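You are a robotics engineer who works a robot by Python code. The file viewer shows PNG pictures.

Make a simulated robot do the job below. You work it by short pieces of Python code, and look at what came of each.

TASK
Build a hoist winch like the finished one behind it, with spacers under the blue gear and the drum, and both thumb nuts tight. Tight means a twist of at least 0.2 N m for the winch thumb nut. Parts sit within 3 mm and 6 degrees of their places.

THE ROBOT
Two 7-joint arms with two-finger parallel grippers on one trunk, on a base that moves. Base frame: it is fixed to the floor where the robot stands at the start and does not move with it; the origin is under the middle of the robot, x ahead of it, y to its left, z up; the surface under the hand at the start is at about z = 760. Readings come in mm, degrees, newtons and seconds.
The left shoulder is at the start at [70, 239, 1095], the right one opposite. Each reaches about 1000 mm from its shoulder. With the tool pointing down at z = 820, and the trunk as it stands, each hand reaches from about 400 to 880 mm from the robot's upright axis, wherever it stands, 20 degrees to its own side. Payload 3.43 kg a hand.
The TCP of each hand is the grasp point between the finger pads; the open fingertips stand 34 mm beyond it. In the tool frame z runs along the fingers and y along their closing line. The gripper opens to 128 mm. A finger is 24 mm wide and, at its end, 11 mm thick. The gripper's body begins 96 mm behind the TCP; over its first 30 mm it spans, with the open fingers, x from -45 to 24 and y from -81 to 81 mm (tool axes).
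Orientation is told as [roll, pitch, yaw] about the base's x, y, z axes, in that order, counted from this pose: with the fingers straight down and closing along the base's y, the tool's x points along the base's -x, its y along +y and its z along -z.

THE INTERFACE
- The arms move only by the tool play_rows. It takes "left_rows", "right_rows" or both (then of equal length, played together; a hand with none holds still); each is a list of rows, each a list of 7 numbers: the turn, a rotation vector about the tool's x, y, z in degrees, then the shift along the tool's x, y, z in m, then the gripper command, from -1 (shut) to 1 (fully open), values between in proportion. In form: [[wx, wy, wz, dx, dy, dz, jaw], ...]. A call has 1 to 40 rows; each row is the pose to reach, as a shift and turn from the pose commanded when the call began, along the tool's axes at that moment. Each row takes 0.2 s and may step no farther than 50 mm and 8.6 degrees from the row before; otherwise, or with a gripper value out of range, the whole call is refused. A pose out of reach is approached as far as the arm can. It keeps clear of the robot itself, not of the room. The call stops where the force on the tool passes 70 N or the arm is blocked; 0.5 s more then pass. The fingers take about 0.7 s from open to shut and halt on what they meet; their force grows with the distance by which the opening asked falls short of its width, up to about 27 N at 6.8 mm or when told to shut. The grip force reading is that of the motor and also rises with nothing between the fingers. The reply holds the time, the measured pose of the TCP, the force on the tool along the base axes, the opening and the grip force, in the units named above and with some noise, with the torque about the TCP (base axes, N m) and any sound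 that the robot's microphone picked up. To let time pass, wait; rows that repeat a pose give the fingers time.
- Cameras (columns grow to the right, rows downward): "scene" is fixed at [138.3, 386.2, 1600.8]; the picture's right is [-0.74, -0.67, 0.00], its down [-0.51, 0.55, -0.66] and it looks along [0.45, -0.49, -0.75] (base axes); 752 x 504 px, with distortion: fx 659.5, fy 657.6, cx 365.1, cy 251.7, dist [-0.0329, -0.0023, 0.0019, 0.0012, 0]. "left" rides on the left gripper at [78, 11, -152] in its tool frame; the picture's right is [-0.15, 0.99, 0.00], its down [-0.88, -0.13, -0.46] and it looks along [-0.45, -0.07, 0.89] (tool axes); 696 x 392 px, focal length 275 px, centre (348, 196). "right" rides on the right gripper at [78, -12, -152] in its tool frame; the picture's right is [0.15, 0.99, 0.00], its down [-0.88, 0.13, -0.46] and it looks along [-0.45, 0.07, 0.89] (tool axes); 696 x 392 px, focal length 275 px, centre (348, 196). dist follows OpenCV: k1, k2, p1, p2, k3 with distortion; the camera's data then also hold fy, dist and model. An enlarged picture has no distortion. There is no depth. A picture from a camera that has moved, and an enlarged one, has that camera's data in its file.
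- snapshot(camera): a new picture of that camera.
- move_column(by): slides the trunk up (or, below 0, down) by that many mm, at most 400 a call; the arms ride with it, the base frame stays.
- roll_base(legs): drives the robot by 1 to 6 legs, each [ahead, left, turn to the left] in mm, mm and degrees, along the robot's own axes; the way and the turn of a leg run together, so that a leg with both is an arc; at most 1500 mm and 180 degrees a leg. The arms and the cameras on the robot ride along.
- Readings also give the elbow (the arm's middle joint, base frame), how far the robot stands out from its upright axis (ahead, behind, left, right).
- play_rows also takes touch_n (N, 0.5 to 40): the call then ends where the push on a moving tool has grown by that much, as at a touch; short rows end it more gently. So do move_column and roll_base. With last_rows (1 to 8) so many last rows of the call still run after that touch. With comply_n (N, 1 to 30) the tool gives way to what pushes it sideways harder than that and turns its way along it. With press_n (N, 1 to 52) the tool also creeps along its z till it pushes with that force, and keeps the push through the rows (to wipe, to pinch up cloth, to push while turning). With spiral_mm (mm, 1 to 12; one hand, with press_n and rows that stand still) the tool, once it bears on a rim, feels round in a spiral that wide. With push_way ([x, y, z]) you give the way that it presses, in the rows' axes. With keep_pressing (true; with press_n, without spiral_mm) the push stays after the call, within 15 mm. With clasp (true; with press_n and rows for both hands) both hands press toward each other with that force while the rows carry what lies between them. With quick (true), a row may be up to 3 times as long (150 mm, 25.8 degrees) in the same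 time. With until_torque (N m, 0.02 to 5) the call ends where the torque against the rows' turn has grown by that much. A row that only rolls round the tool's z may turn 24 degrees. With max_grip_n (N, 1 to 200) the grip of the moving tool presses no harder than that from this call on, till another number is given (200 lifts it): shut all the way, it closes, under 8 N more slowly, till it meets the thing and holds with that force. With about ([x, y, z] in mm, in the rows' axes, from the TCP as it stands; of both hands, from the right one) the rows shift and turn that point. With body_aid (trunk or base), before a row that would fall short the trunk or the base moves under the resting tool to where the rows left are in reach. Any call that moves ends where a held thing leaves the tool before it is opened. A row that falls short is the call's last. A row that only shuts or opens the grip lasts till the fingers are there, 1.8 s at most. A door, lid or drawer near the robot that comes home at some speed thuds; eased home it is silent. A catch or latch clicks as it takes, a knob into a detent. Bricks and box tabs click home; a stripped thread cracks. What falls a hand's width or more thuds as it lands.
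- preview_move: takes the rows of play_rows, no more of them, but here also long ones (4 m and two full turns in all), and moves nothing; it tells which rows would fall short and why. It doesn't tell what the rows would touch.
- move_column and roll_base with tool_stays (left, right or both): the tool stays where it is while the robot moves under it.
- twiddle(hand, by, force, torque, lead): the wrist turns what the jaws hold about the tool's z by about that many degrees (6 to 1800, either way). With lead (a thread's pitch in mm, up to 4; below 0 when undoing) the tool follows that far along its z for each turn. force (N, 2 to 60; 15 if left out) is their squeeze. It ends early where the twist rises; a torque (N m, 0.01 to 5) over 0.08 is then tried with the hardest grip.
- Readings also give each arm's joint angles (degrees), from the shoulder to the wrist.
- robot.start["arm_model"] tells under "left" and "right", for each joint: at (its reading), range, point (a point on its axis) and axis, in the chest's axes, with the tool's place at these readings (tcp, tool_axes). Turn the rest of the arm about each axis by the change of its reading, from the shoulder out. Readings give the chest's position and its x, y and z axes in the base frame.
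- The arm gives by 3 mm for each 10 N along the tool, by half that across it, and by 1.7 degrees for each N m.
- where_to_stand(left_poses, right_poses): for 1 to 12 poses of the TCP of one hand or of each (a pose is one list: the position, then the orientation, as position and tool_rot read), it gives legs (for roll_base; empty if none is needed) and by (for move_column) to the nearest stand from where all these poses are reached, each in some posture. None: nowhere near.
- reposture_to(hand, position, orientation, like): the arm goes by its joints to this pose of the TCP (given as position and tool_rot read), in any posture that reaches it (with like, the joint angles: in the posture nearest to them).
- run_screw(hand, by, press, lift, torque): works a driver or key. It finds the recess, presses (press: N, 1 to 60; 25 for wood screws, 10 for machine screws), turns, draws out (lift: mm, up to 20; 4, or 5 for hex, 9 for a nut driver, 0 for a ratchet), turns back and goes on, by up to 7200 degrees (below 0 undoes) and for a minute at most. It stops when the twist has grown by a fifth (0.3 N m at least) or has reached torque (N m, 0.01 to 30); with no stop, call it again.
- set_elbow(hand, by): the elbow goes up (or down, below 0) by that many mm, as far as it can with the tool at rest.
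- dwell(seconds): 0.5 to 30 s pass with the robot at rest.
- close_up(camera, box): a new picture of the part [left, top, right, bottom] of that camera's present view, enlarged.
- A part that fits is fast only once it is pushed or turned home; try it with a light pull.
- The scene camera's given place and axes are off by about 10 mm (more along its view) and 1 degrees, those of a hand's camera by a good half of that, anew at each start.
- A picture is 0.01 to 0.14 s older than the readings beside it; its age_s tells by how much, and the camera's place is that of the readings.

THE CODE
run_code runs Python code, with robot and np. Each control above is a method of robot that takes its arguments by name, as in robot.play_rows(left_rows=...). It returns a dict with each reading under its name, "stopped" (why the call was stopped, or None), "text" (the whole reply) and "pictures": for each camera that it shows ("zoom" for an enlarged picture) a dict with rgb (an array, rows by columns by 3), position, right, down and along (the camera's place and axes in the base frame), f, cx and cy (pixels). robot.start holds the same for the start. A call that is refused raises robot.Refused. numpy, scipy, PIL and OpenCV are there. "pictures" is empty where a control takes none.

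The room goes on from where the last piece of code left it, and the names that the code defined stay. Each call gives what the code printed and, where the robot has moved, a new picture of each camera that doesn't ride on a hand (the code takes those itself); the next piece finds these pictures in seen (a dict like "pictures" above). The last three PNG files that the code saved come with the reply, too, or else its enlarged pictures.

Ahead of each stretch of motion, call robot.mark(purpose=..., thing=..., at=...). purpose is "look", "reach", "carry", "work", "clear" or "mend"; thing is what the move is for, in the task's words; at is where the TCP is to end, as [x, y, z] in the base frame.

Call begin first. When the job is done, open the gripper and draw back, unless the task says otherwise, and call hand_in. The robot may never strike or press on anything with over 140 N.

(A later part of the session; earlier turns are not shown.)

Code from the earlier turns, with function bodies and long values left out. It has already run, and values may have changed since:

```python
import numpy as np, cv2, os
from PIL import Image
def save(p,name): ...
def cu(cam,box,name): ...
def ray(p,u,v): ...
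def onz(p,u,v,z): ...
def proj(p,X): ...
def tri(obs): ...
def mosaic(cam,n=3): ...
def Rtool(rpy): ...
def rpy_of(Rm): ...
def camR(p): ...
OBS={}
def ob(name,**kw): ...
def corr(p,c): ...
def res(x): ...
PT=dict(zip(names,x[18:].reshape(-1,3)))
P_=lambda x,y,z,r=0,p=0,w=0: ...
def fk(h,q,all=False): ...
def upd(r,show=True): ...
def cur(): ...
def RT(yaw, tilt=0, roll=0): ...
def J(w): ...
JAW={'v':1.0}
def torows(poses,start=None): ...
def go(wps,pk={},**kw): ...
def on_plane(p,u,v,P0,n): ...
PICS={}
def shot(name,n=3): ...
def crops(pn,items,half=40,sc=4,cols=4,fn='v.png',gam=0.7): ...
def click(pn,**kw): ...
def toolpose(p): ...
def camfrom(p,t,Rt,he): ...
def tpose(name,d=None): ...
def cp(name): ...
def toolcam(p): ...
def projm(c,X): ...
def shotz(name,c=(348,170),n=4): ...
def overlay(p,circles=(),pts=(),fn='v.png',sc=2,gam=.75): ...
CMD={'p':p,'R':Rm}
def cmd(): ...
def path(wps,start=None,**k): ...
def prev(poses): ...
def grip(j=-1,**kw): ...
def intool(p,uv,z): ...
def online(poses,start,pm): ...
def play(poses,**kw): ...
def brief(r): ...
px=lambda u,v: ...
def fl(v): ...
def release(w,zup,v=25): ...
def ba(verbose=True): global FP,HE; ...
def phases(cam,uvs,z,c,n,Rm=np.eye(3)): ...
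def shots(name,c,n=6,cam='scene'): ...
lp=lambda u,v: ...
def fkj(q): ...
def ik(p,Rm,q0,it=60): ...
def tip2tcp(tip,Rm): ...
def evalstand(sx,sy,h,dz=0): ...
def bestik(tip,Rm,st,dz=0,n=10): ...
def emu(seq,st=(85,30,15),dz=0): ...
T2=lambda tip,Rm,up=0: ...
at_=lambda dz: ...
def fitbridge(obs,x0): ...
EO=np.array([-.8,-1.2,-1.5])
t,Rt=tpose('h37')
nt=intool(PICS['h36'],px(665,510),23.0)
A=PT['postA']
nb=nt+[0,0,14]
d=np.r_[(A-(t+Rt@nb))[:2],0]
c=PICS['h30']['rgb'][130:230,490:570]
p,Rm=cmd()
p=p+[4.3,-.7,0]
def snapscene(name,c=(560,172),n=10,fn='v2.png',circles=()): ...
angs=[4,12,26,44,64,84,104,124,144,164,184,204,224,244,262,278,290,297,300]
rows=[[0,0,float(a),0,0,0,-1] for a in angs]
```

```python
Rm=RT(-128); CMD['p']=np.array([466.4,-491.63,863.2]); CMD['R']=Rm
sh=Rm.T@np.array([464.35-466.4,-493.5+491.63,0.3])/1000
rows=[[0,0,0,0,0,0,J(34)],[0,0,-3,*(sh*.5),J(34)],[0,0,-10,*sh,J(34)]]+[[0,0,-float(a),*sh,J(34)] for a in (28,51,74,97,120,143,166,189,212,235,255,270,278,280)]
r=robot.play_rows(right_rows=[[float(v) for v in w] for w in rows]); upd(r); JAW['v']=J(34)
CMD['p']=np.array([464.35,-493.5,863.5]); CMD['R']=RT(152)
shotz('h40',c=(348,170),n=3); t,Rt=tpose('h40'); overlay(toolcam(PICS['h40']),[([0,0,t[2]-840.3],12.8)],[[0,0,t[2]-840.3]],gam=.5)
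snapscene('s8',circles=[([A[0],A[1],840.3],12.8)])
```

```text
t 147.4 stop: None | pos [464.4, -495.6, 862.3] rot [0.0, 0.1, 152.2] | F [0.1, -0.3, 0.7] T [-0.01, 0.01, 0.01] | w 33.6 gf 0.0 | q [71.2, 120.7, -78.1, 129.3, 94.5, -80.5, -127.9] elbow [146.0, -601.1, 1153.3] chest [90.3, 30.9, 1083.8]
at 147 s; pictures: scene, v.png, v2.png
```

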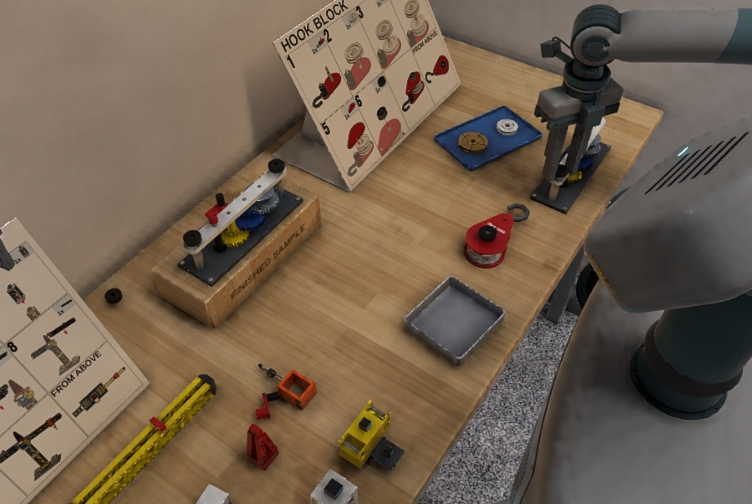

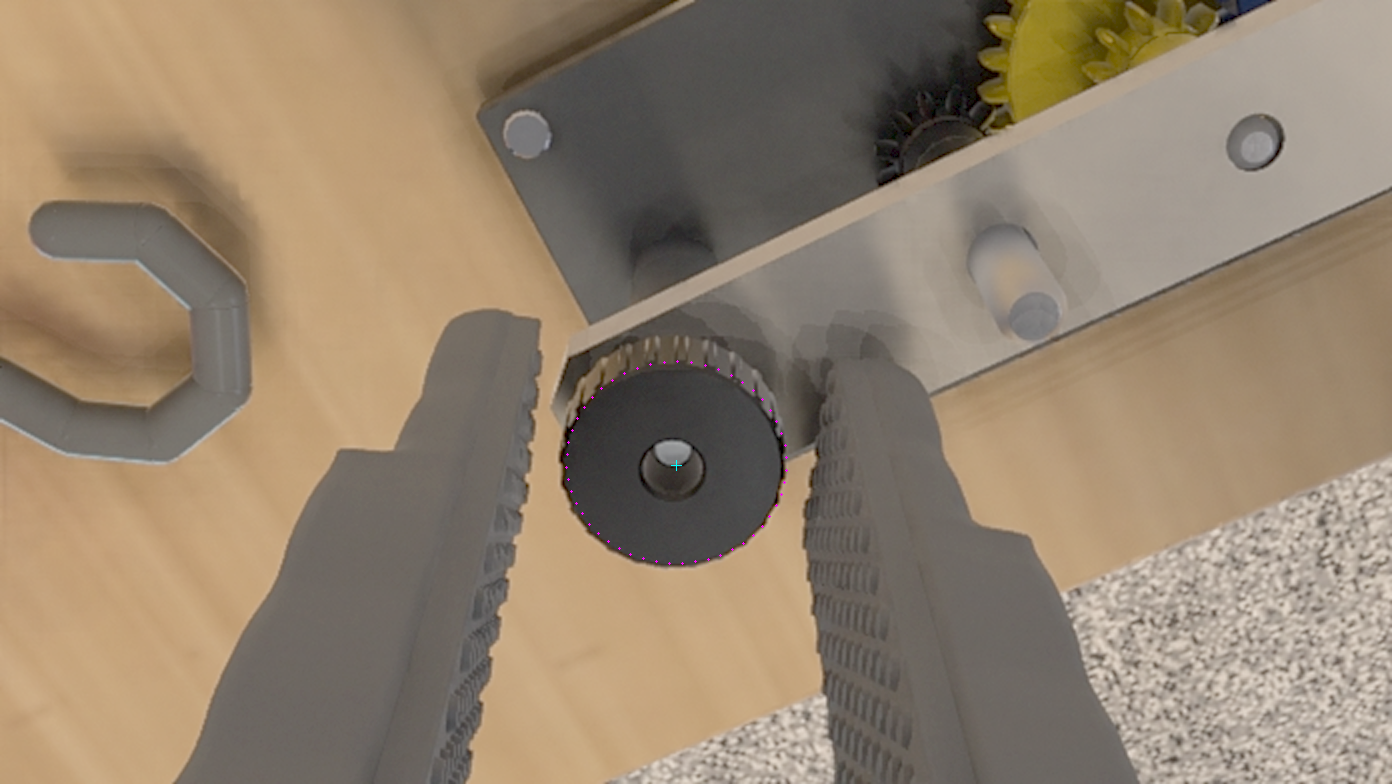

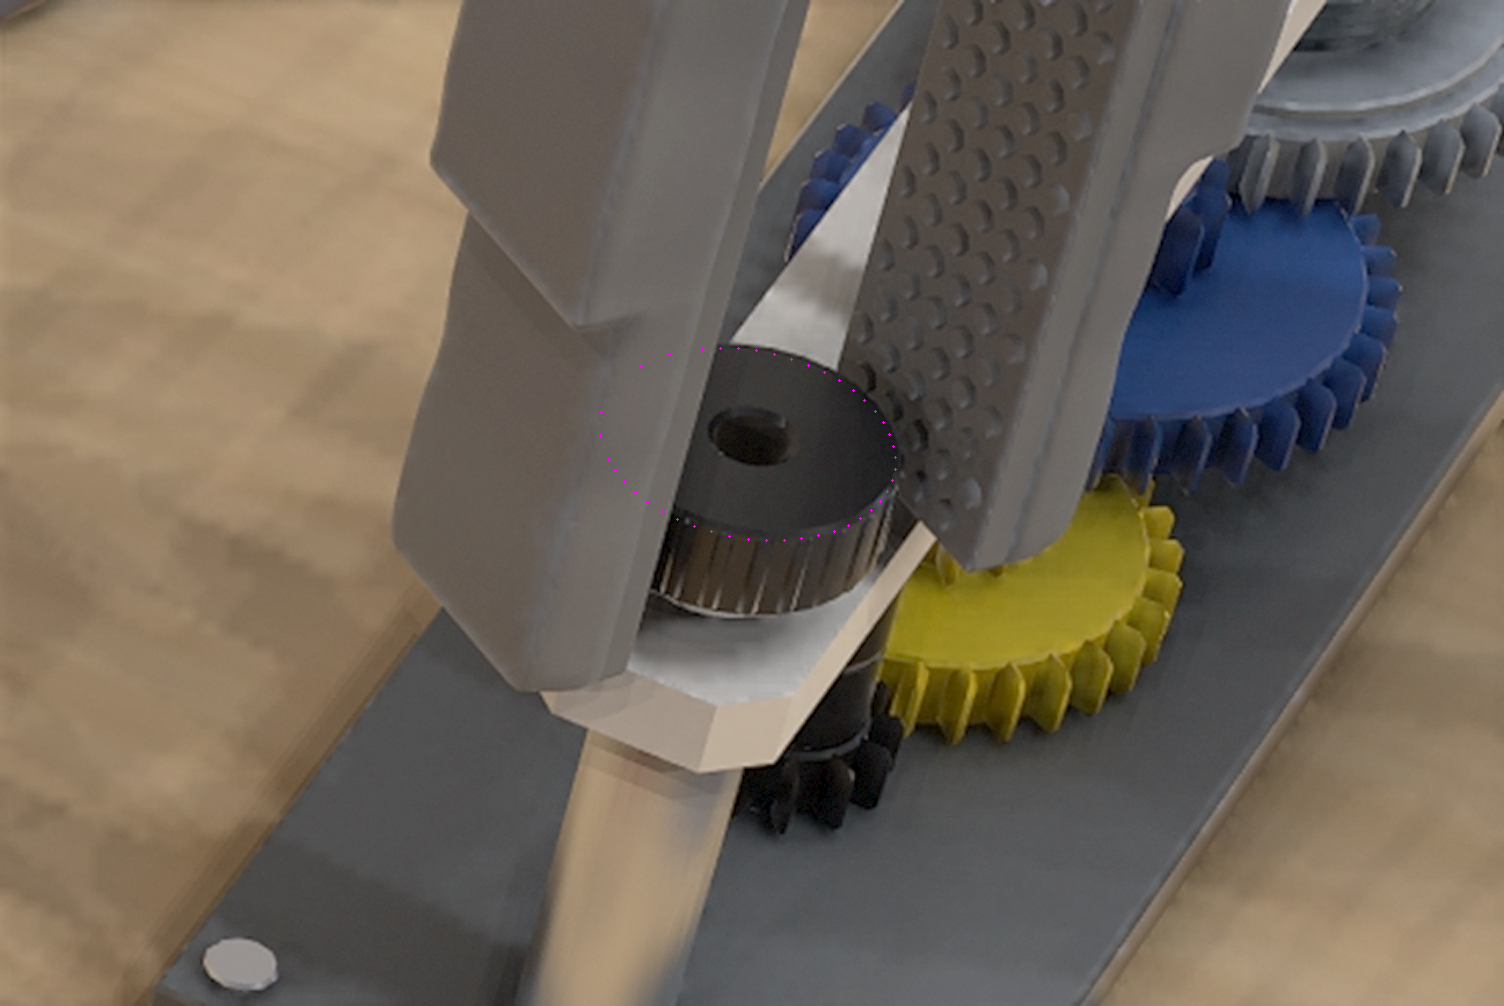

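```python
r=robot.twiddle(hand='right',by=1080,force=18,torque=0.33,lead=1.0); upd(r)
print([l for l in r['text'].split('\n') if not l.startswith(('left_','right_','chest','trunk','robot','stands','time'))])
shotz('h41',c=(348,170),n=3); t,Rt=tpose('h41'); overlay(toolcam(PICS['h41']),[([0,0,t[2]-838.4],12.8)],[[0,0,t[2]-838.4]],gam=.5)
snapscene('s9',circles=[([A[0],A[1],838.4],13)])
```

```text
t 204.4 stop: None | pos [464.8, -493.3, 858.5] rot [-0.5, 0.3, -27.2] | F [-0.2, 0.3, -1.0] T [-0.02, 0.02, 0.0] | w 39.2 gf 0.0 | q [27.1, 129.8, -62.3, 129.4, 104.4, -48.6, 46.3] elbow [208.3, -543.8, 1318.4] chest [92.2, 29.3, 1082.6]
    right_mean force : [-0.74, 0.07, -0.01]
    fingers rolled : 1080.0
    strokes : 7
['fingers rolled: 1080.0', 'strokes: 7']
at 204 s; pictures: scene, v.png, v2.png
```

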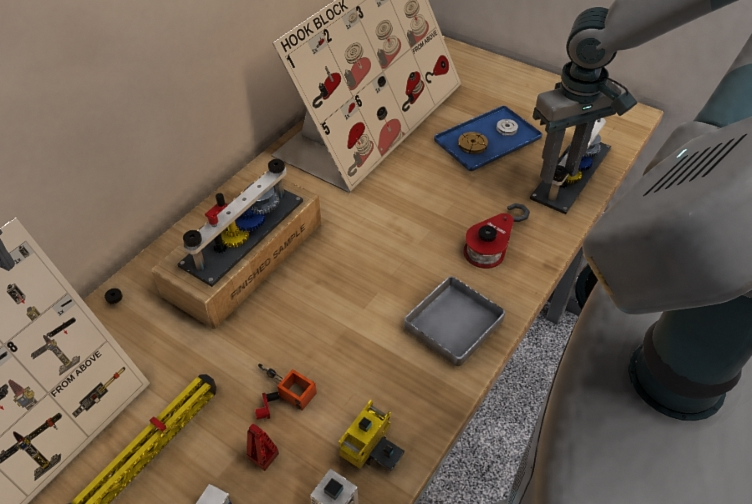

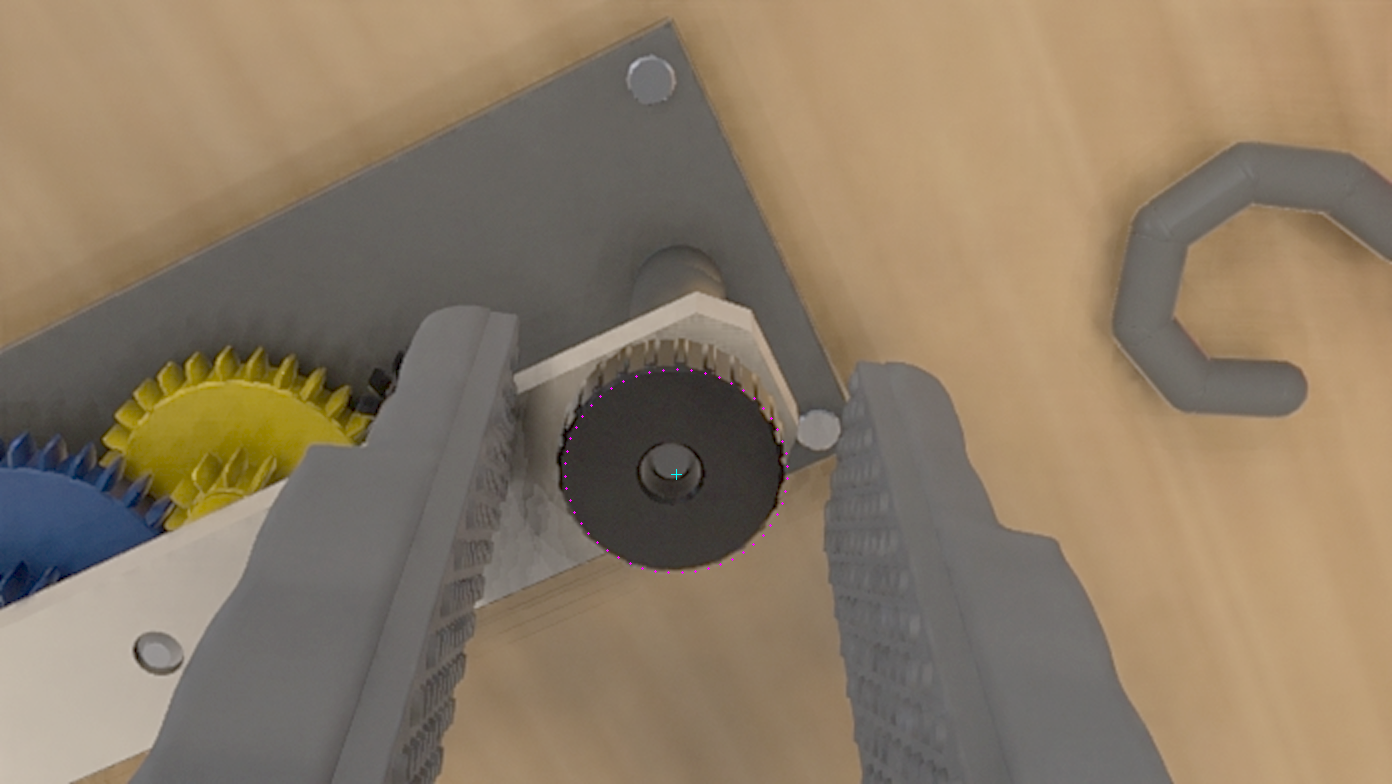

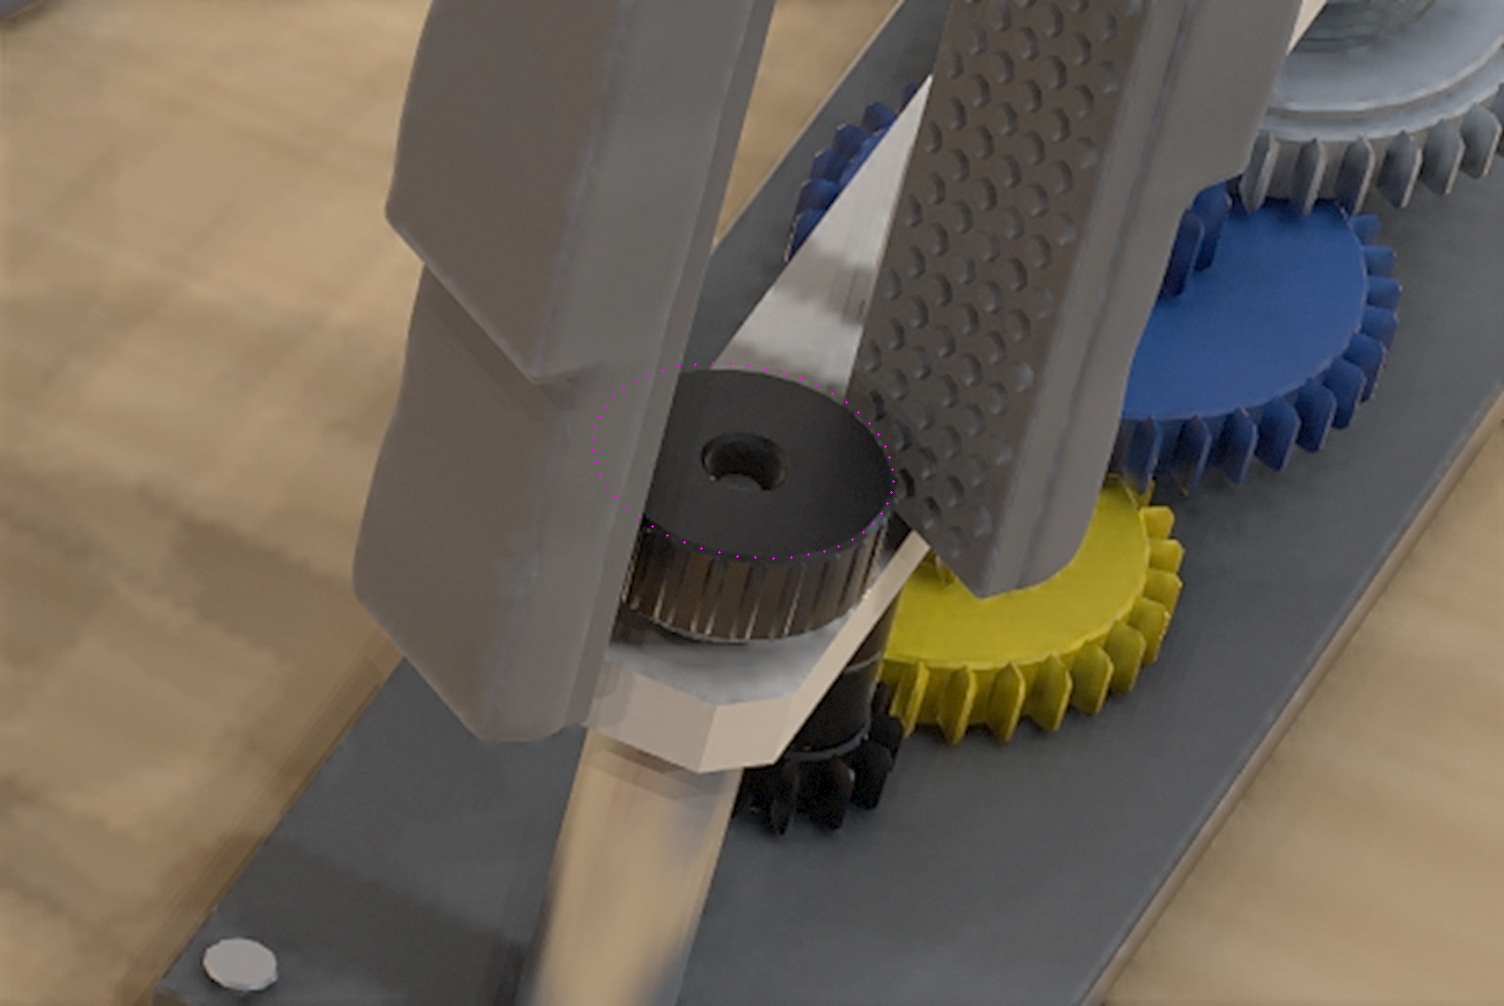

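```python
CMD['p']=np.array([464.35,-493.5,860.0]); CMD['R']=RT(-27.5)
p,Rm=cmd()
r=play([(p+[0,0,1.2],Rm,J(36)),(p+[0,0,2.5],Rm,J(33))])
r=robot.twiddle(hand='right',by=540,force=18,torque=0.32,lead=1.0); upd(r)
print([l for l in r['text'].split('\n') if not l.startswith(('left_','right_','chest','trunk','robot','stands','time'))])
snapscene('s10',circles=[([A[0],A[1],837.5],13)])
```

```text
t 205.2 stop: None | pos [464.3, -494.1, 861.3] rot [-0.4, 0.4, -27.2] | F [0.6, 0.1, 0.7] T [0.0, 0.04, -0.01] | w 33.2 gf 0.1 | q [27.3, 130.0, -62.1, 129.3, 104.9, -49.0, 45.9] elbow [207.8, -546.9, 1313.6] chest [92.1, 29.3, 1082.6]
   cmd [ 464.35 -493.5   862.5 ] err [-0.05 -0.6  -1.2 ] [-0.17  0.54  0.3 ]
t 229.8 stop: it turns too hard, or the strokes slip, at about 0.27 N m | pos [465.0, -495.1, 859.9] rot [-0.4, 0.6, -52.2] | F [-0.8, 0.1, -0.7] T [0.0, 0.01, -0.02] | w 39.4 gf 0.1 | q [23.5, 131.2, -61.6, 128.8, 107.4, -45.7, 68.6] elbow [219.5, -539.0, 1328.8] chest [92.1, 29.2, 1082.6]
    right_mean force : [-0.19, 0.47, 0.03]
    fingers rolled : 187.0
    strokes : 4
['fingers rolled: 187.0', 'strokes: 4', 'stopped: it turns too hard, or the strokes slip, at about 0.27 N m']
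at 230 s; pictures: scene, v2.png
```

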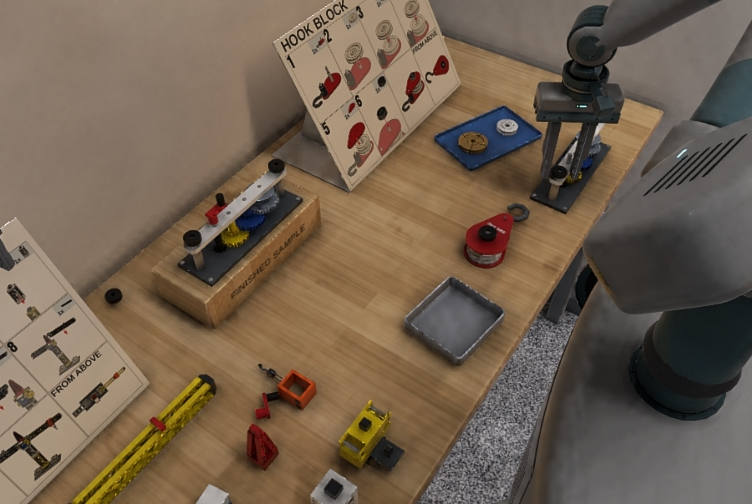

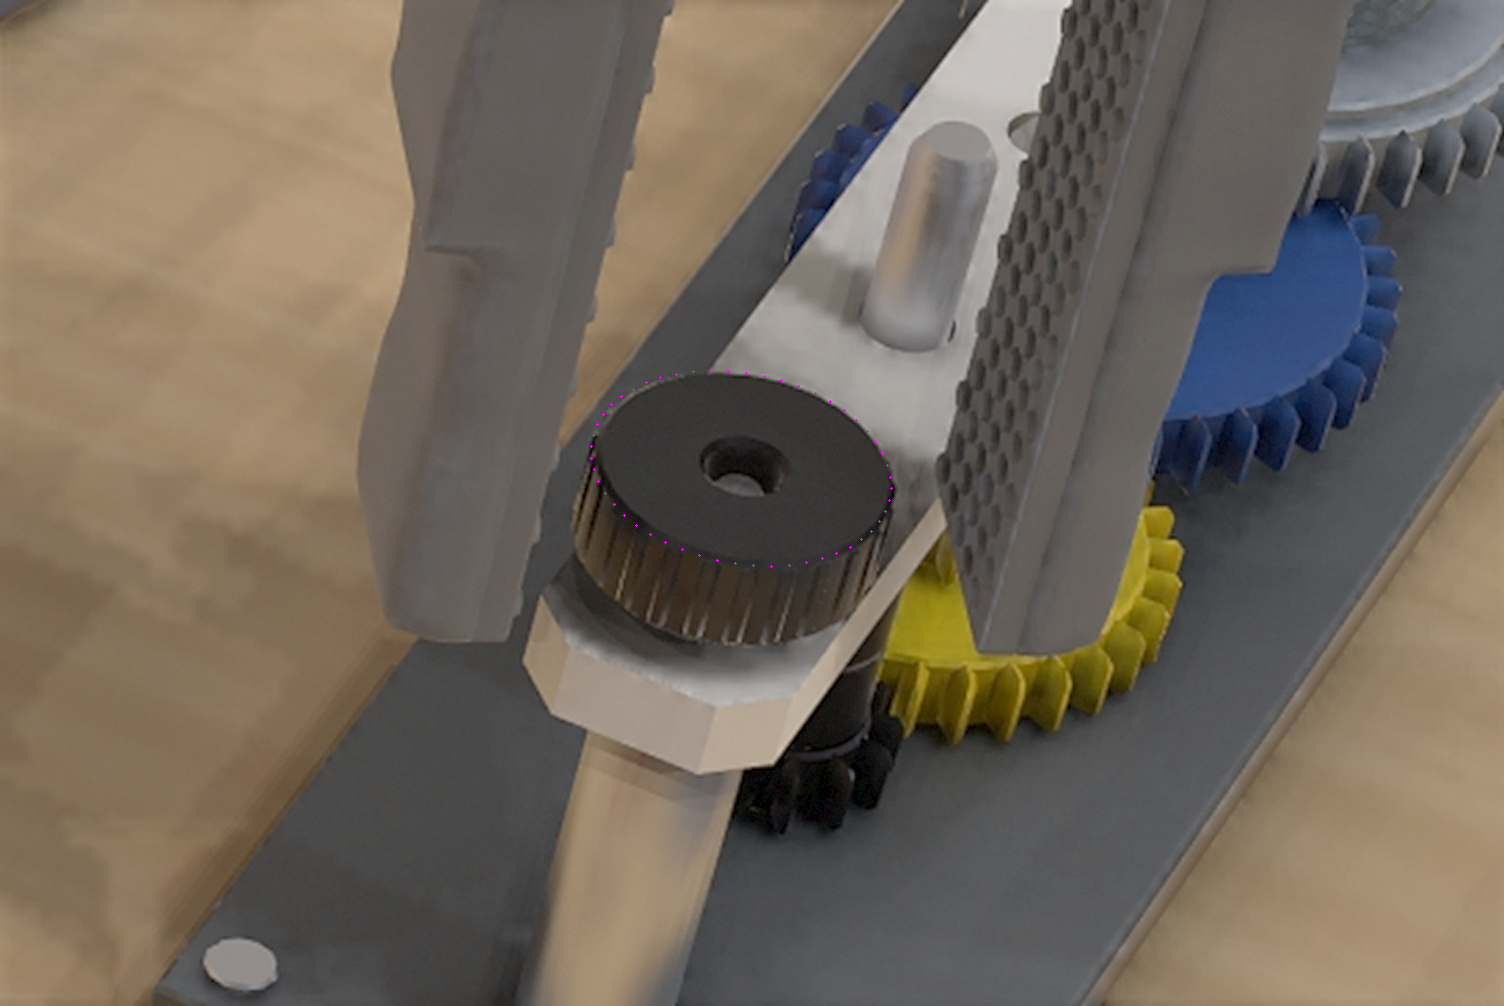

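```python
rows=[[0,0,0,0,0,0,-1]]+[[0,0,float(a),0,0,0,-1] for a in (2,5,8,11,14,17,20,22,24,24,24)]
r=robot.play_rows(right_rows=rows,until_torque=0.4,max_grip_n=200); upd(r); JAW['v']=-1
print([l for l in r['text'].split('\n') if not l.startswith(('left_','chest','trunk','robot','stands','time'))])
snapscene('s11',circles=[([A[0],A[1],837.5],13)])
```

```text
t 233.5 stop: None | pos [464.5, -493.8, 860.1] rot [-0.4, 0.3, -76.1] | F [0.4, 2.1, 2.0] T [0.03, -0.19, 0.17] | w 24.8 gf 26.9 | q [19.4, 132.8, -61.1, 129.0, 109.4, -41.7, 90.9] elbow [230.1, -526.6, 1342.4] chest [92.3, 29.5, 1082.6]
    right_mean force : [1.49, 1.15, 0.63]
['right_position: [464.5, -493.8, 860.1]', 'right_tool_rot: [-0.4, 0.3, -76.1]', 'right_ft_force: [0.4, 2.1, 2.0]', 'right_mean force: [1.49, 1.15, 0.63]', 'right_ft_torque: [0.03, -0.19, 0.17]', 'right_grip_width: 24.8', 'right_gripper_force: 26.9', 'right_joint angles: [19.4, 132.8, -61.1, 129.0, 109.4, -41.7, 90.9]', 'right_elbow: [230.1, -526.6, 1342.4]', "right joints allow a turn about the tool's z of: [130.0, -270.0]"]
at 234 s; pictures: scene, v2.png
```

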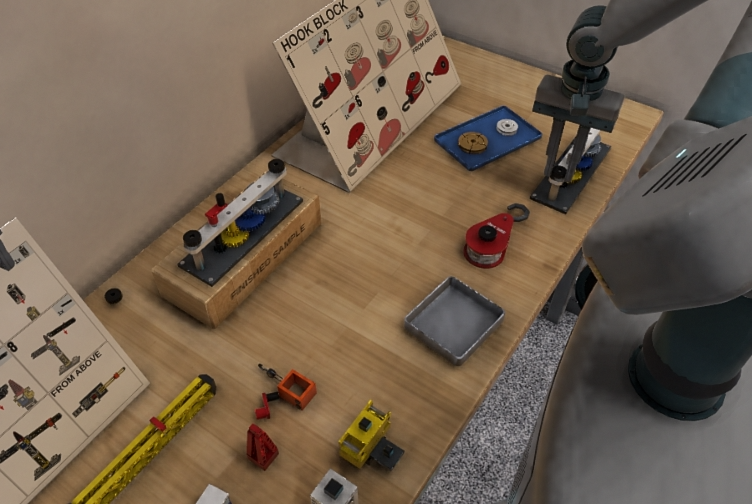

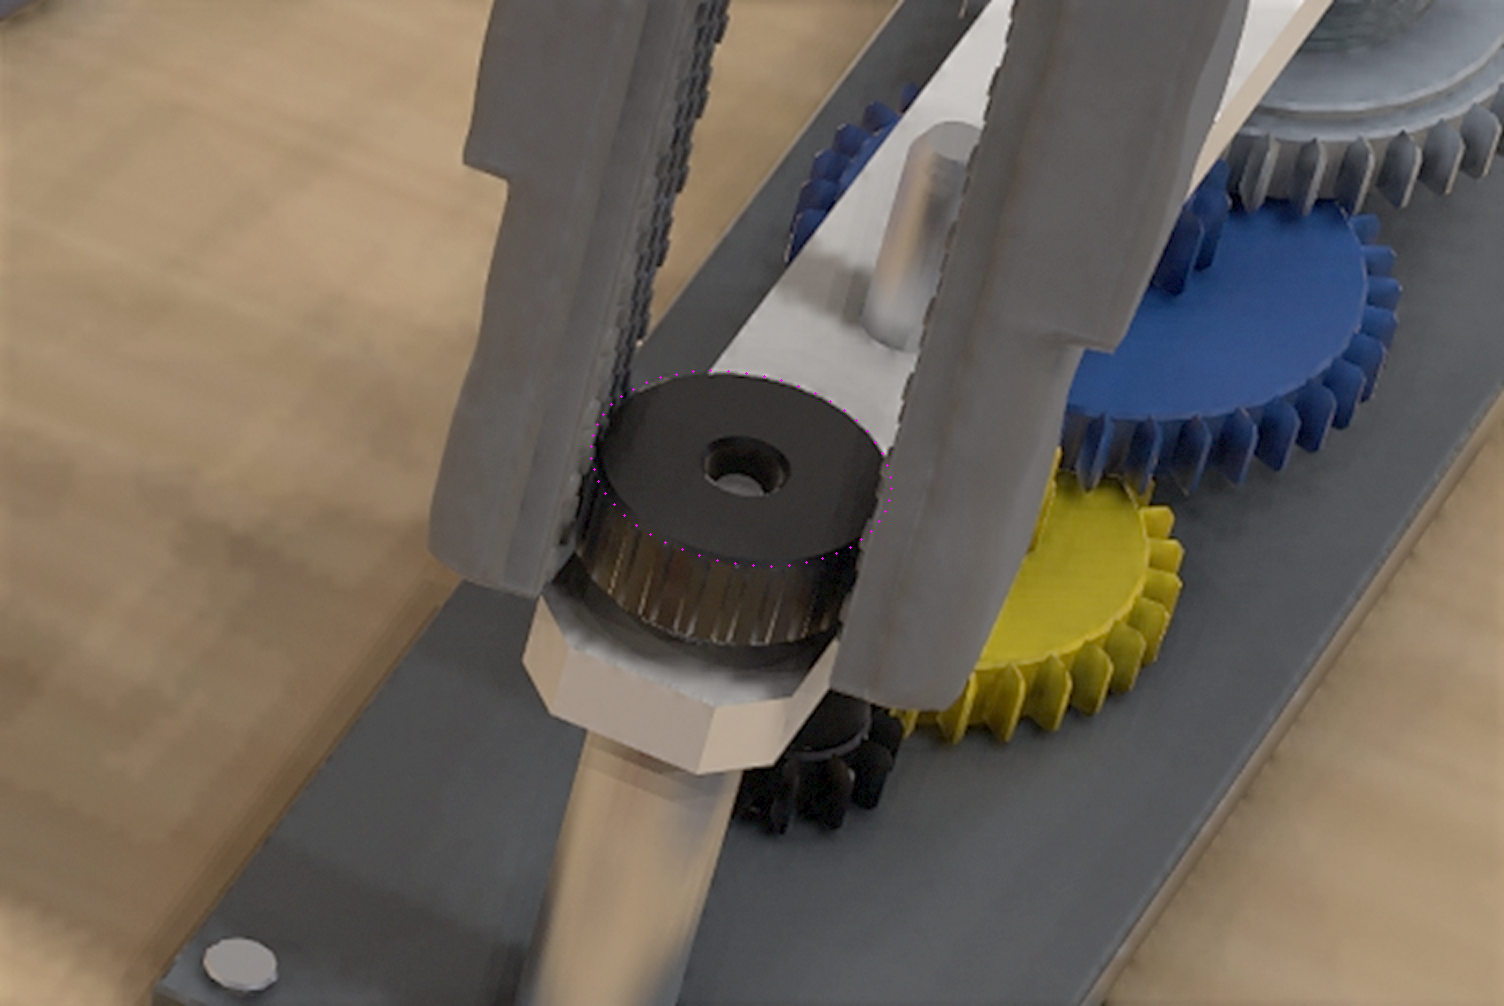

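```python
CMD['p']=np.array([464.5,-493.5,861.3]); CMD['R']=RT(-76.3)
p,Rm=cmd(); n2=PT['nut2']; Rp=RT(15,6)
G=np.array([n2[0],n2[1],769.5])-28.5*Rp[:,2]-EO; print(G)
wps=[((p[0],p[1],890),Rm,J(35),25),((p[0]+10,p[1],930),RT(-70),J(35)),((640,-260,985),RT(-25,3),J(38)),((800,110,1000),Rp,J(38)),(G+[0,0,165],Rp,J(38),35),(G+[0,0,30],Rp,J(38),25)]
ps=path(wps,blend=35,v=47); print(len(ps),prev(ps))
```

```text
[881.82 162.41 799.34]
28 right hand would fall short: row 17, 18, 19, 20, 21, 22, 23, 24, 25, 26, 27, 28 (row 17: joint 1, 2 at its end (1 is at the shoulder); short by 46.0 mm and 4.0 degrees; another posture of the arm reaches the last pose; with body_aid the robot looks for a place from which the rows are in reach)
at 234 s; pictures: scene
```

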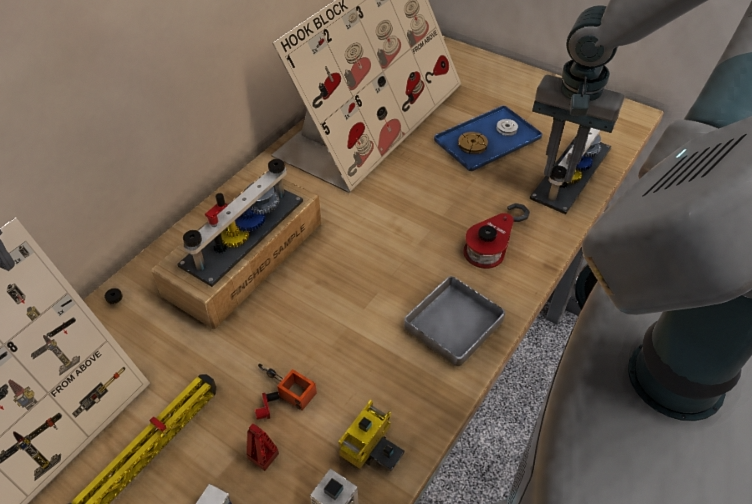

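```python
robot.mark(purpose='clear',thing='thumb nut',at=fl([p[0],p[1],915]))
release(35,0)
r=go([((p[0],p[1],885),Rm,J(35),25),((p[0]+15,p[1]+5,925),RT(-66),J(35))],pk=dict(blend=15))
robot.mark(purpose='reach',thing='thumb nut',at=fl(G))
r=robot.set_elbow(hand='right',by=-230); upd(r)
wps=[((640,-260,985),RT(-25,3),J(38)),((800,110,1000),Rp,J(38)),(G+[0,0,165],Rp,J(38),35),(G+[0,0,30],Rp,J(38),25)]
ps=path(wps,blend=35,v=47); print(len(ps),prev(ps))
```

```text
t 234.3 stop: None | pos [464.0, -495.1, 860.6] rot [-0.5, 0.3, -76.2] | F [0.1, 0.4, -0.5] T [0.03, 0.0, 0.01] | w 34.9 gf 0.0 | q [19.5, 132.8, -61.0, 128.9, 109.7, -41.9, 90.9] elbow [230.1, -526.6, 1342.4] chest [92.1, 29.3, 1082.6]
    right_mean force : [0.23, 0.52, 0.61]
   cmd [ 464.5 -493.5  861.3] err [-0.5 -1.6 -0.7] [0.17 0.56 0.1 ]
t 236.0 stop: None | pos [480.9, -490.0, 924.5] rot [-0.6, 0.4, -66.4] | F [0.4, -0.6, 0.0] T [-0.01, -0.02, 0.0] | w 34.9 gf 0.0 | q [24.0, 135.9, -53.7, 126.3, 117.7, -53.1, 77.3] elbow [204.8, -513.8, 1355.5] chest [92.2, 29.3, 1082.6]
   cmd [ 479.5 -488.5  925. ] err [ 1.4 -1.5 -0.5] [ 0.12  0.71 -0.4 ]
t 238.6 stop: None | pos [481.1, -489.9, 924.5] rot [-0.6, 0.3, -66.2] | F [0.3, -0.2, -0.1] T [-0.02, 0.02, -0.01] | w 34.9 gf 0.0 | q [76.9, 117.2, -68.5, 126.3, 100.8, -94.7, 92.0] elbow [164.1, -604.3, 1130.3] chest [92.3, 29.2, 1082.0]
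26 every row is in reach
at 239 s; pictures: scene
```

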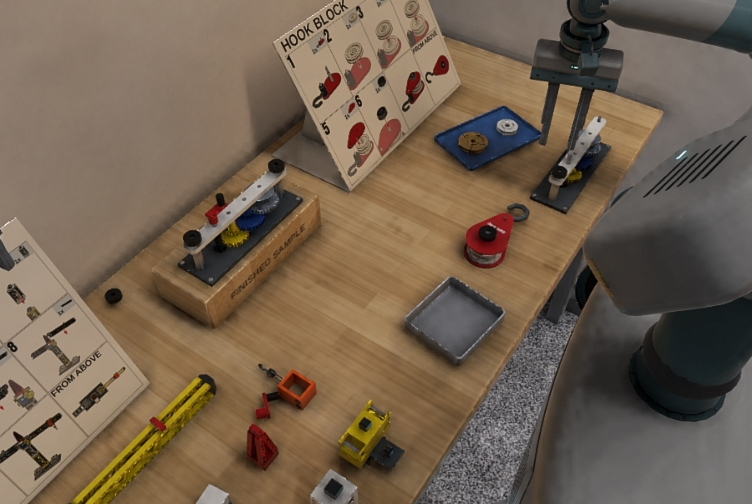

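```python
CMD['p']=np.array([480.7,-489.9,924.5]); CMD['R']=Rtool([-.5,.33,-66.2]); EO=np.zeros(3)
G=np.array([n2[0],n2[1],769.5])-28.5*Rp[:,2]
r=go([((640,-260,990),RT(-25,3),J(38)),((800,105,1005),Rp,J(38)),(G+[0,-3,165],Rp,J(38),30),(G+[0,0,28],Rp,J(38),22)],pk=dict(blend=35,v=47))
shotz('h42',n=3); overlay(cp('h42'),[(n2,13),(n2,3.5),(n2-[0,0,14.5],13)],fn='v.png',gam=.55)
shots('s12',(110,230),n=3); overlay(cp('s12'),fn='v2.png',sc=1)
```

```text
t 245.2 stop: None | pos [877.1, 162.3, 825.6] rot [-0.3, -5.9, 15.2] | F [0.6, -0.5, -0.7] T [-0.04, 0.01, 0.01] | w 37.9 gf 0.0 | q [86.7, 9.6, -85.8, 52.2, 80.9, -86.4, 42.4] elbow [641.5, -113.2, 1058.6] chest [92.9, 31.6, 1085.5]
   cmd [881.02 161.21 825.84] err [-3.92  1.09 -0.24] [-0.31  0.02  0.17]
Traceback (most recent call last):
  File "code67", line 6, in <module>
    shots('s12',(110,230),n=3); overlay(cp('s12'),fn='v2.png',sc=1)
    ~~~~~^^^^^^^^^^^^^^^^^^^^^
  File "code37", line 4, in shots
    z=dict(robot.close_up(camera=cam,box=[c[0]-W/2,c[1]-H/2,c[0]+W/2,c[1]+H/2])['pictures']['zoom']); z['cam']=cam; PICS[name]=z; return z
           ~~~~~~~~~~~~~~^^^^^^^^^^^^^^^^^^^^^^^^^^^^^^^^^^^^^^^^^^^^^^^^^^^^^^
Refused: -15.333333333333329 is not a number from 0 to 752
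at 245 s; pictures: scene, v.png
```

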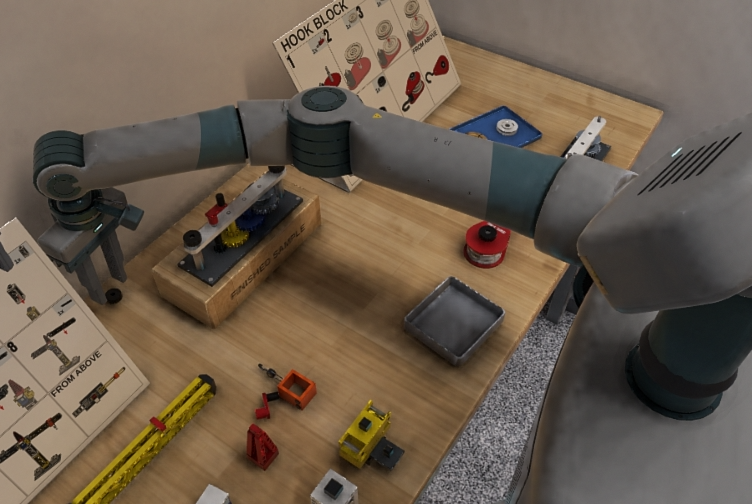

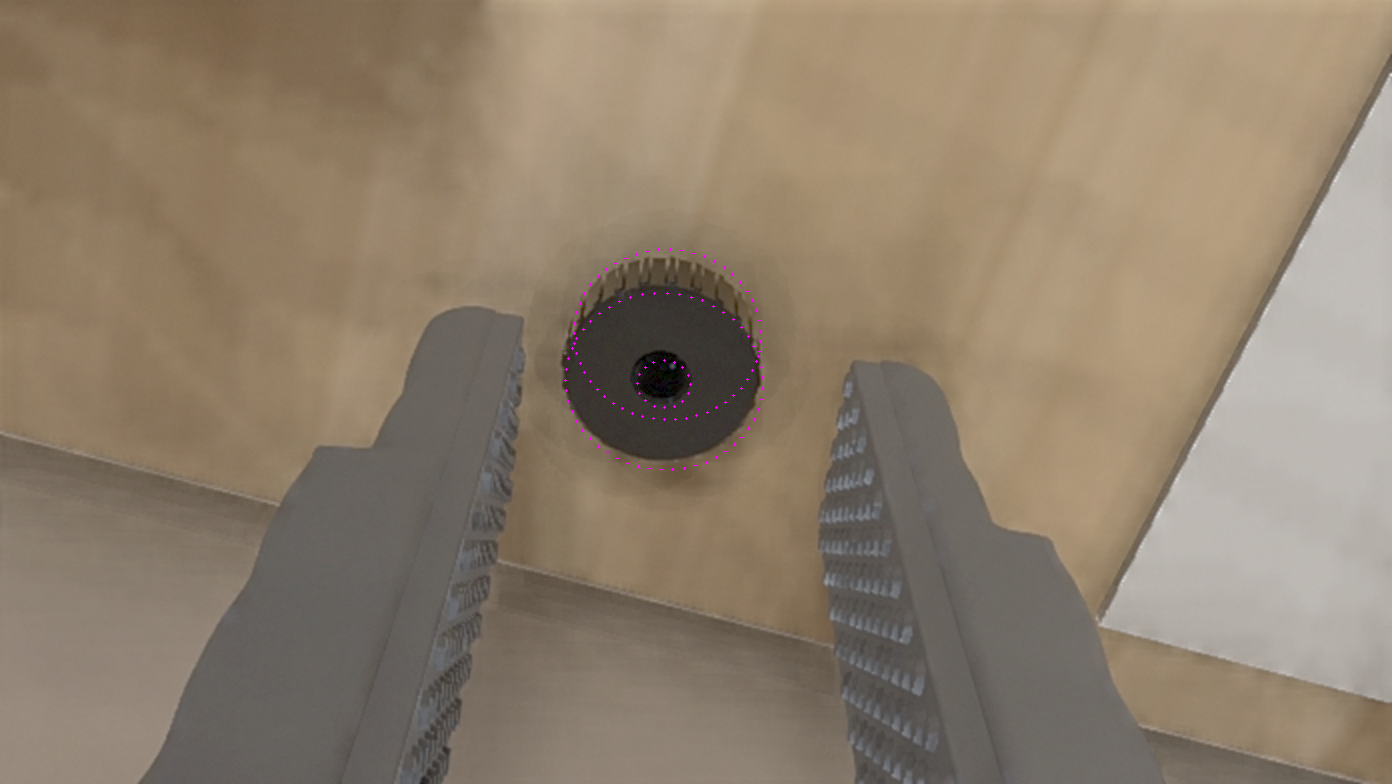

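```python
t,Rt=tpose('h42'); nw=onz(cp('h42'),*px(661,375),775.0); print(nw,t,t-cmd()[0])
e=t-cmd()[0]; G=np.array([nw[0],nw[1],770.])-28.5*Rp[:,2]-e*[.5,.7,.5]; print(G)
r=go([(G+[0,0,9],Rp,J(37),10),(G,Rp,J(35),4)],pk=dict(acc=7,blend=0))
r=grip(); assert 22<r['right_grip_width']<28
shotz('h43',n=4); overlay(toolcam(PICS['h43']),[([0,0,23.5],12.8),([0,0,23.5],3.6)],fn='v0.png',gam=.5)
Bp=PT['postB']; Rq=RT(150,6); Hv=np.array([Bp[0],Bp[1],835+14+9.3])-28.5*Rq[:,2]
robot.mark(purpose='carry',thing='thumb nut',at=fl(Hv-[0,0,22]))
wps=[(G+[-3,-4,170],Rp,-1,35),((790,95,1005),RT(20,6),-1),((630,-300,985),RT(85,6),-1),(Hv+[0,0,35],Rq,-1),(Hv,Rq,-1,15)]
r=go(wps,pk=dict(blend=35,v=47))
print([ (k,r[k]) for k in r if 'allow' in k])
shotz('h44',c=(335,165),n=2.2); overlay(cp('h44'),pts=[PT[k] for k in ('pinB','pinY','pinD','postB','sc2','sc3')],gam=.55)
```

```text
[882.94 161.13 775.  ] [877.41 162.25 825.46] [-3.62  1.04 -0.38]
[881.87 159.63 798.53]
t 247.3 stop: None | pos [879.6, 160.7, 798.0] rot [-0.2, -5.9, 15.2] | F [0.3, 0.6, -0.8] T [0.02, -0.01, 0.03] | w 35.4 gf 0.0 | q [86.2, 9.6, -89.6, 51.5, 82.9, -82.9, 42.2] elbow [642.1, -111.0, 1050.7] chest [94.1, 32.9, 1081.4]
   cmd [881.87 159.63 798.53] err [-2.27  1.07 -0.53] [-0.22  0.04  0.18]
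t 248.0 stop: None | pos [879.3, 160.8, 798.2] rot [0.0, -5.8, 15.0] | F [0.4, 0.0, -0.2] T [-0.03, 0.01, -0.03] | w 24.7 gf 27.2 | q [86.2, 9.6, -89.5, 51.4, 82.9, -83.0, 42.2] elbow [638.7, -110.9, 1054.5] chest [94.2, 32.9, 1081.4]
    right_mean force : [0.08, 0.06, 0.1]
   cmd [881.87 159.63 798.53] err [-2.57  1.17 -0.33] [-0.05  0.19  0.  ]
t 255.5 stop: None | pos [486.1, -686.0, 885.7] rot [-0.1, -5.7, 150.2] | F [0.4, -0.7, -0.2] T [0.01, 0.02, 0.01] | w 24.7 gf 26.8 | q [74.3, 115.7, -77.1, 90.3, 98.8, -93.9, -159.8] elbow [178.8, -608.5, 1126.9] chest [91.0, 28.8, 1076.8]
   cmd [ 487.02 -686.86  886.64] err [-0.92  0.86 -0.94] [-0.06 -0.31  0.19]
[("right joints allow a turn about the tool's z of", [360.0, -10.0])]
at 256 s; pictures: scene, v0.png, v.png
```

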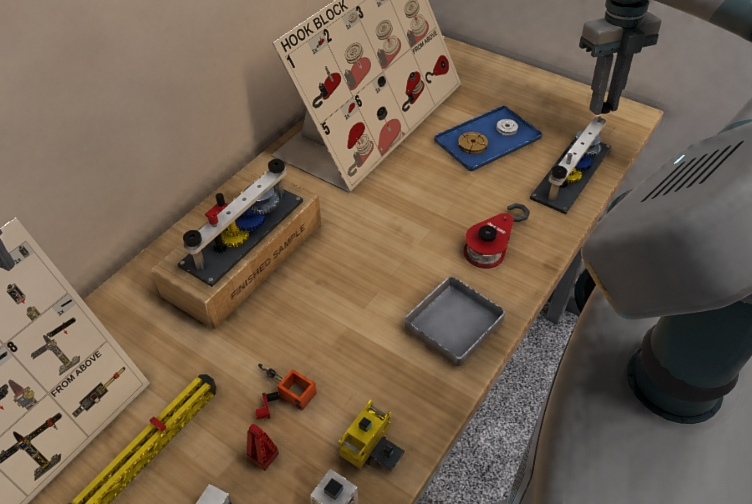

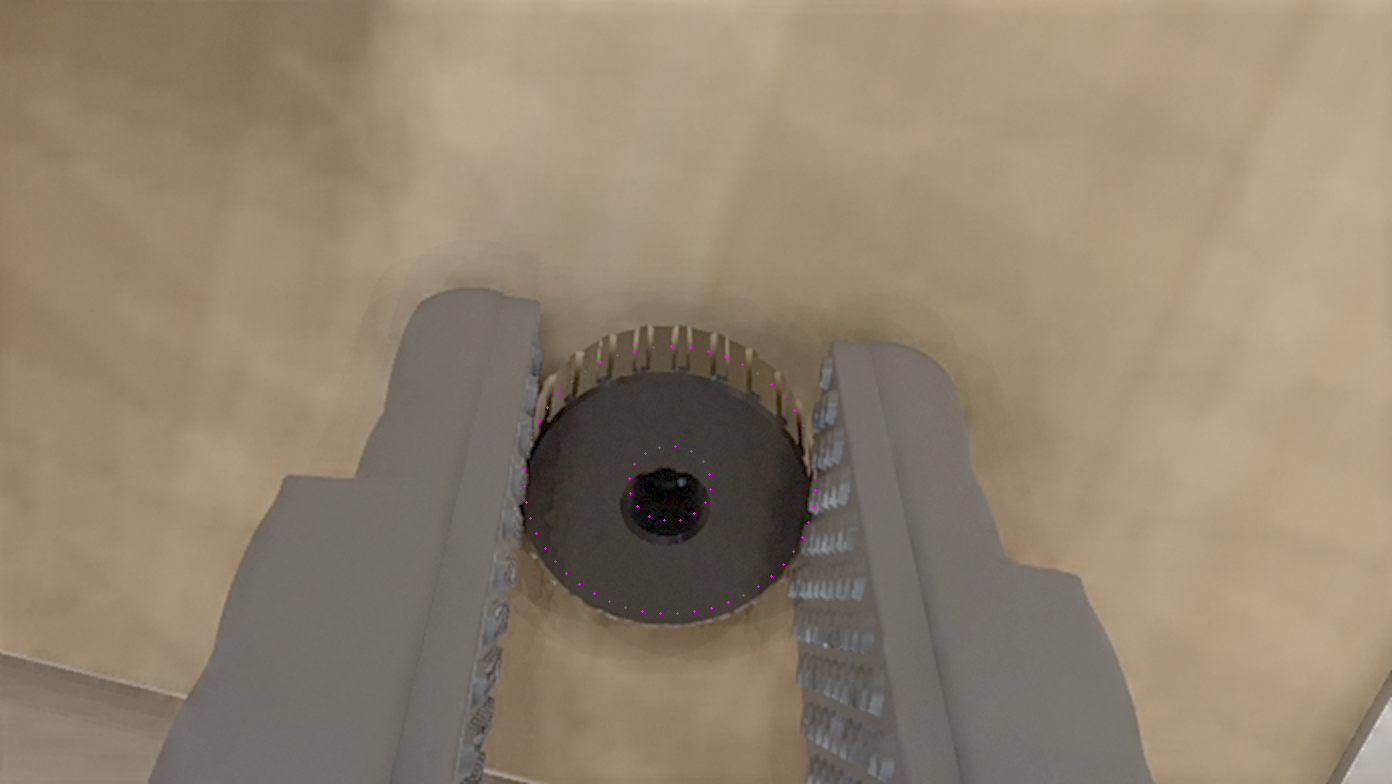

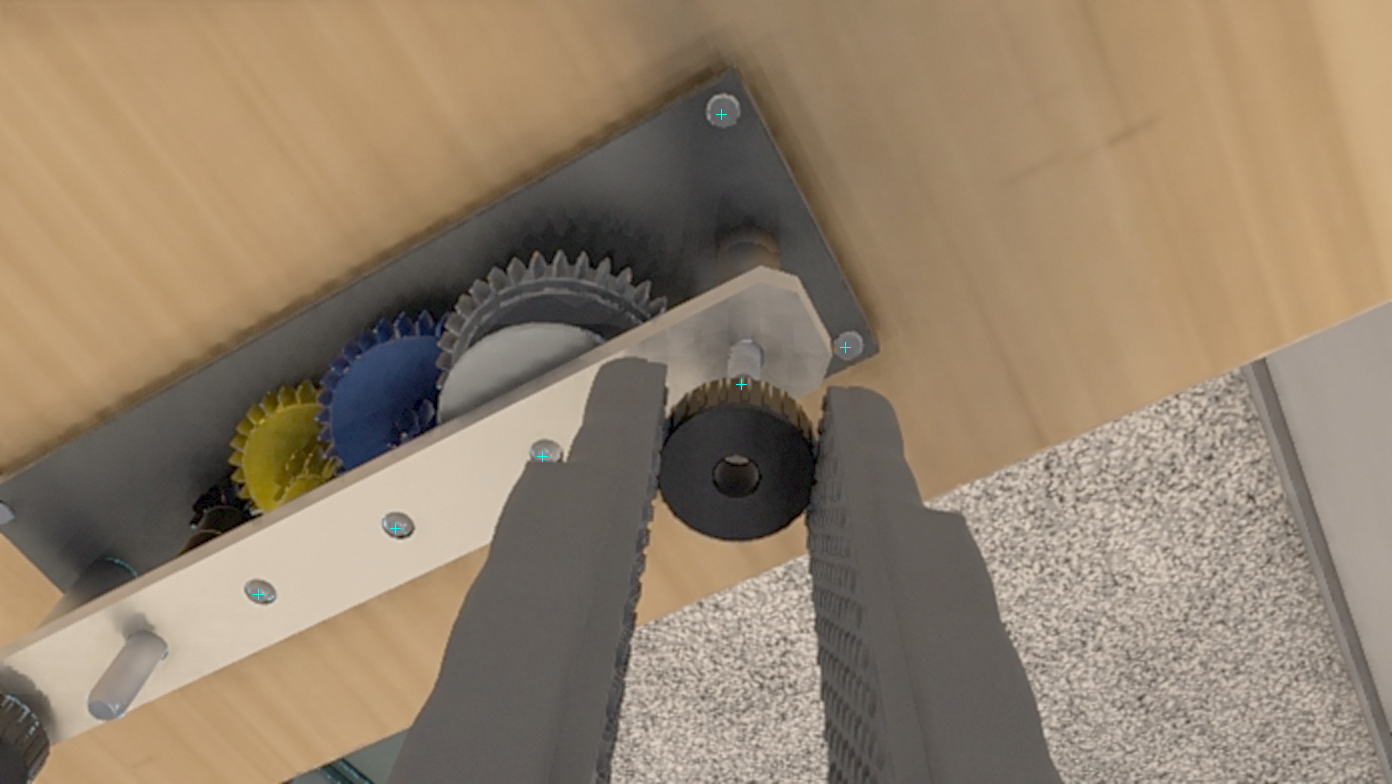

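```python
for k,u in dict(pinY=(260,592),pinB=(397,526),pinD=(545,453),sc3=(723,110),sc2=(848,345)).items(): OBS[k]['h44']=px(*u)
SD=ba(); t,Rt=tpose('h44'); t3,R3=tpose('h43')
tw=onz(cp('h43'),*px(665,505),775.0); nt=R3.T@(tw-t3); nb=R3.T@(tw-[0,0,14]-t3); print(nt,nb,intool(PICS['h44'],px(737,477),nt[2]))
Bp=PT['postB']; d=np.r_[(Bp-(t+Rt@nb))[:2],0]; zb=(t+Rt@nb)[2]; print('shift',d,'bottom z',zb,'top',t+Rt@nt,Bp)
assert np.linalg.norm(d)<4.5
p,Rm=cmd(); p=p+d
r=go([(p+[0,0,-5],Rm,-1,3),(p+[0,0,-10],Rm,-1,2.5),(p+[0,0,824.5-zb],Rm,-1,1.8)],pk=dict(acc=6,blend=0),touch_n=7)
shotz('h45',c=(348,170),n=3); overlay(cp('h45'),pts=[PT[k] for k in ('pinD','postB','sc3')],gam=.5)
snapscene('s13',c=(598,122),circles=[([Bp[0],Bp[1],841.2],13)])
```

```text
cost 60.7 HE [-0.66  3.42 -0.85  0.45 -0.02  0.49] sd [0.29 0.19 1.01 0.06 0.04 0.03] FP [11.3   0.96 34.03]
  h5 [ 0.29 -0.51 -0.15 -0.01 -0.01 -0.01]
  h6 [-0.58 -0.33 -0.43  0.01 -0.   -0.01]
  h7 [-0.81 -0.68 -0.49 -0.02  0.   -0.01]
  h9 [-0.55  0.21  0.59  0.01  0.01  0.04]
[-2.05 -0.23 23.49] [-0.64 -0.2  37.42] [-2.15 -0.11 23.49]
shift [ 3.06 -2.07  0.  ] bottom z 848.8095001407979 top [ 481.48 -683.38  862.81] [ 484.54 -685.46  834.87]
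t 258.1 stop: stopped in row 11 (right hand): the force on the tool changed by as much as was asked; the commanded pose now lies on the row's line, as far along as the tool got | pos [491.0, -690.3, 873.6] rot [-0.1, -5.9, 150.2] | F [-1.0, 1.6, 1.6] T [0.04, -0.04, -0.04] | w 24.7 gf 27.1 | q [74.1, 114.9, -78.8, 89.1, 98.7, -92.1, -160.5] elbow [182.1, -608.8, 1123.8] chest [90.9, 29.0, 1076.7]
   cmd [ 490.08 -688.93  873.6 ] err [ 0.92 -1.37  0.  ] [ 0.04 -0.14  0.19]
at 258 s; pictures: scene, v.png, v2.png
```

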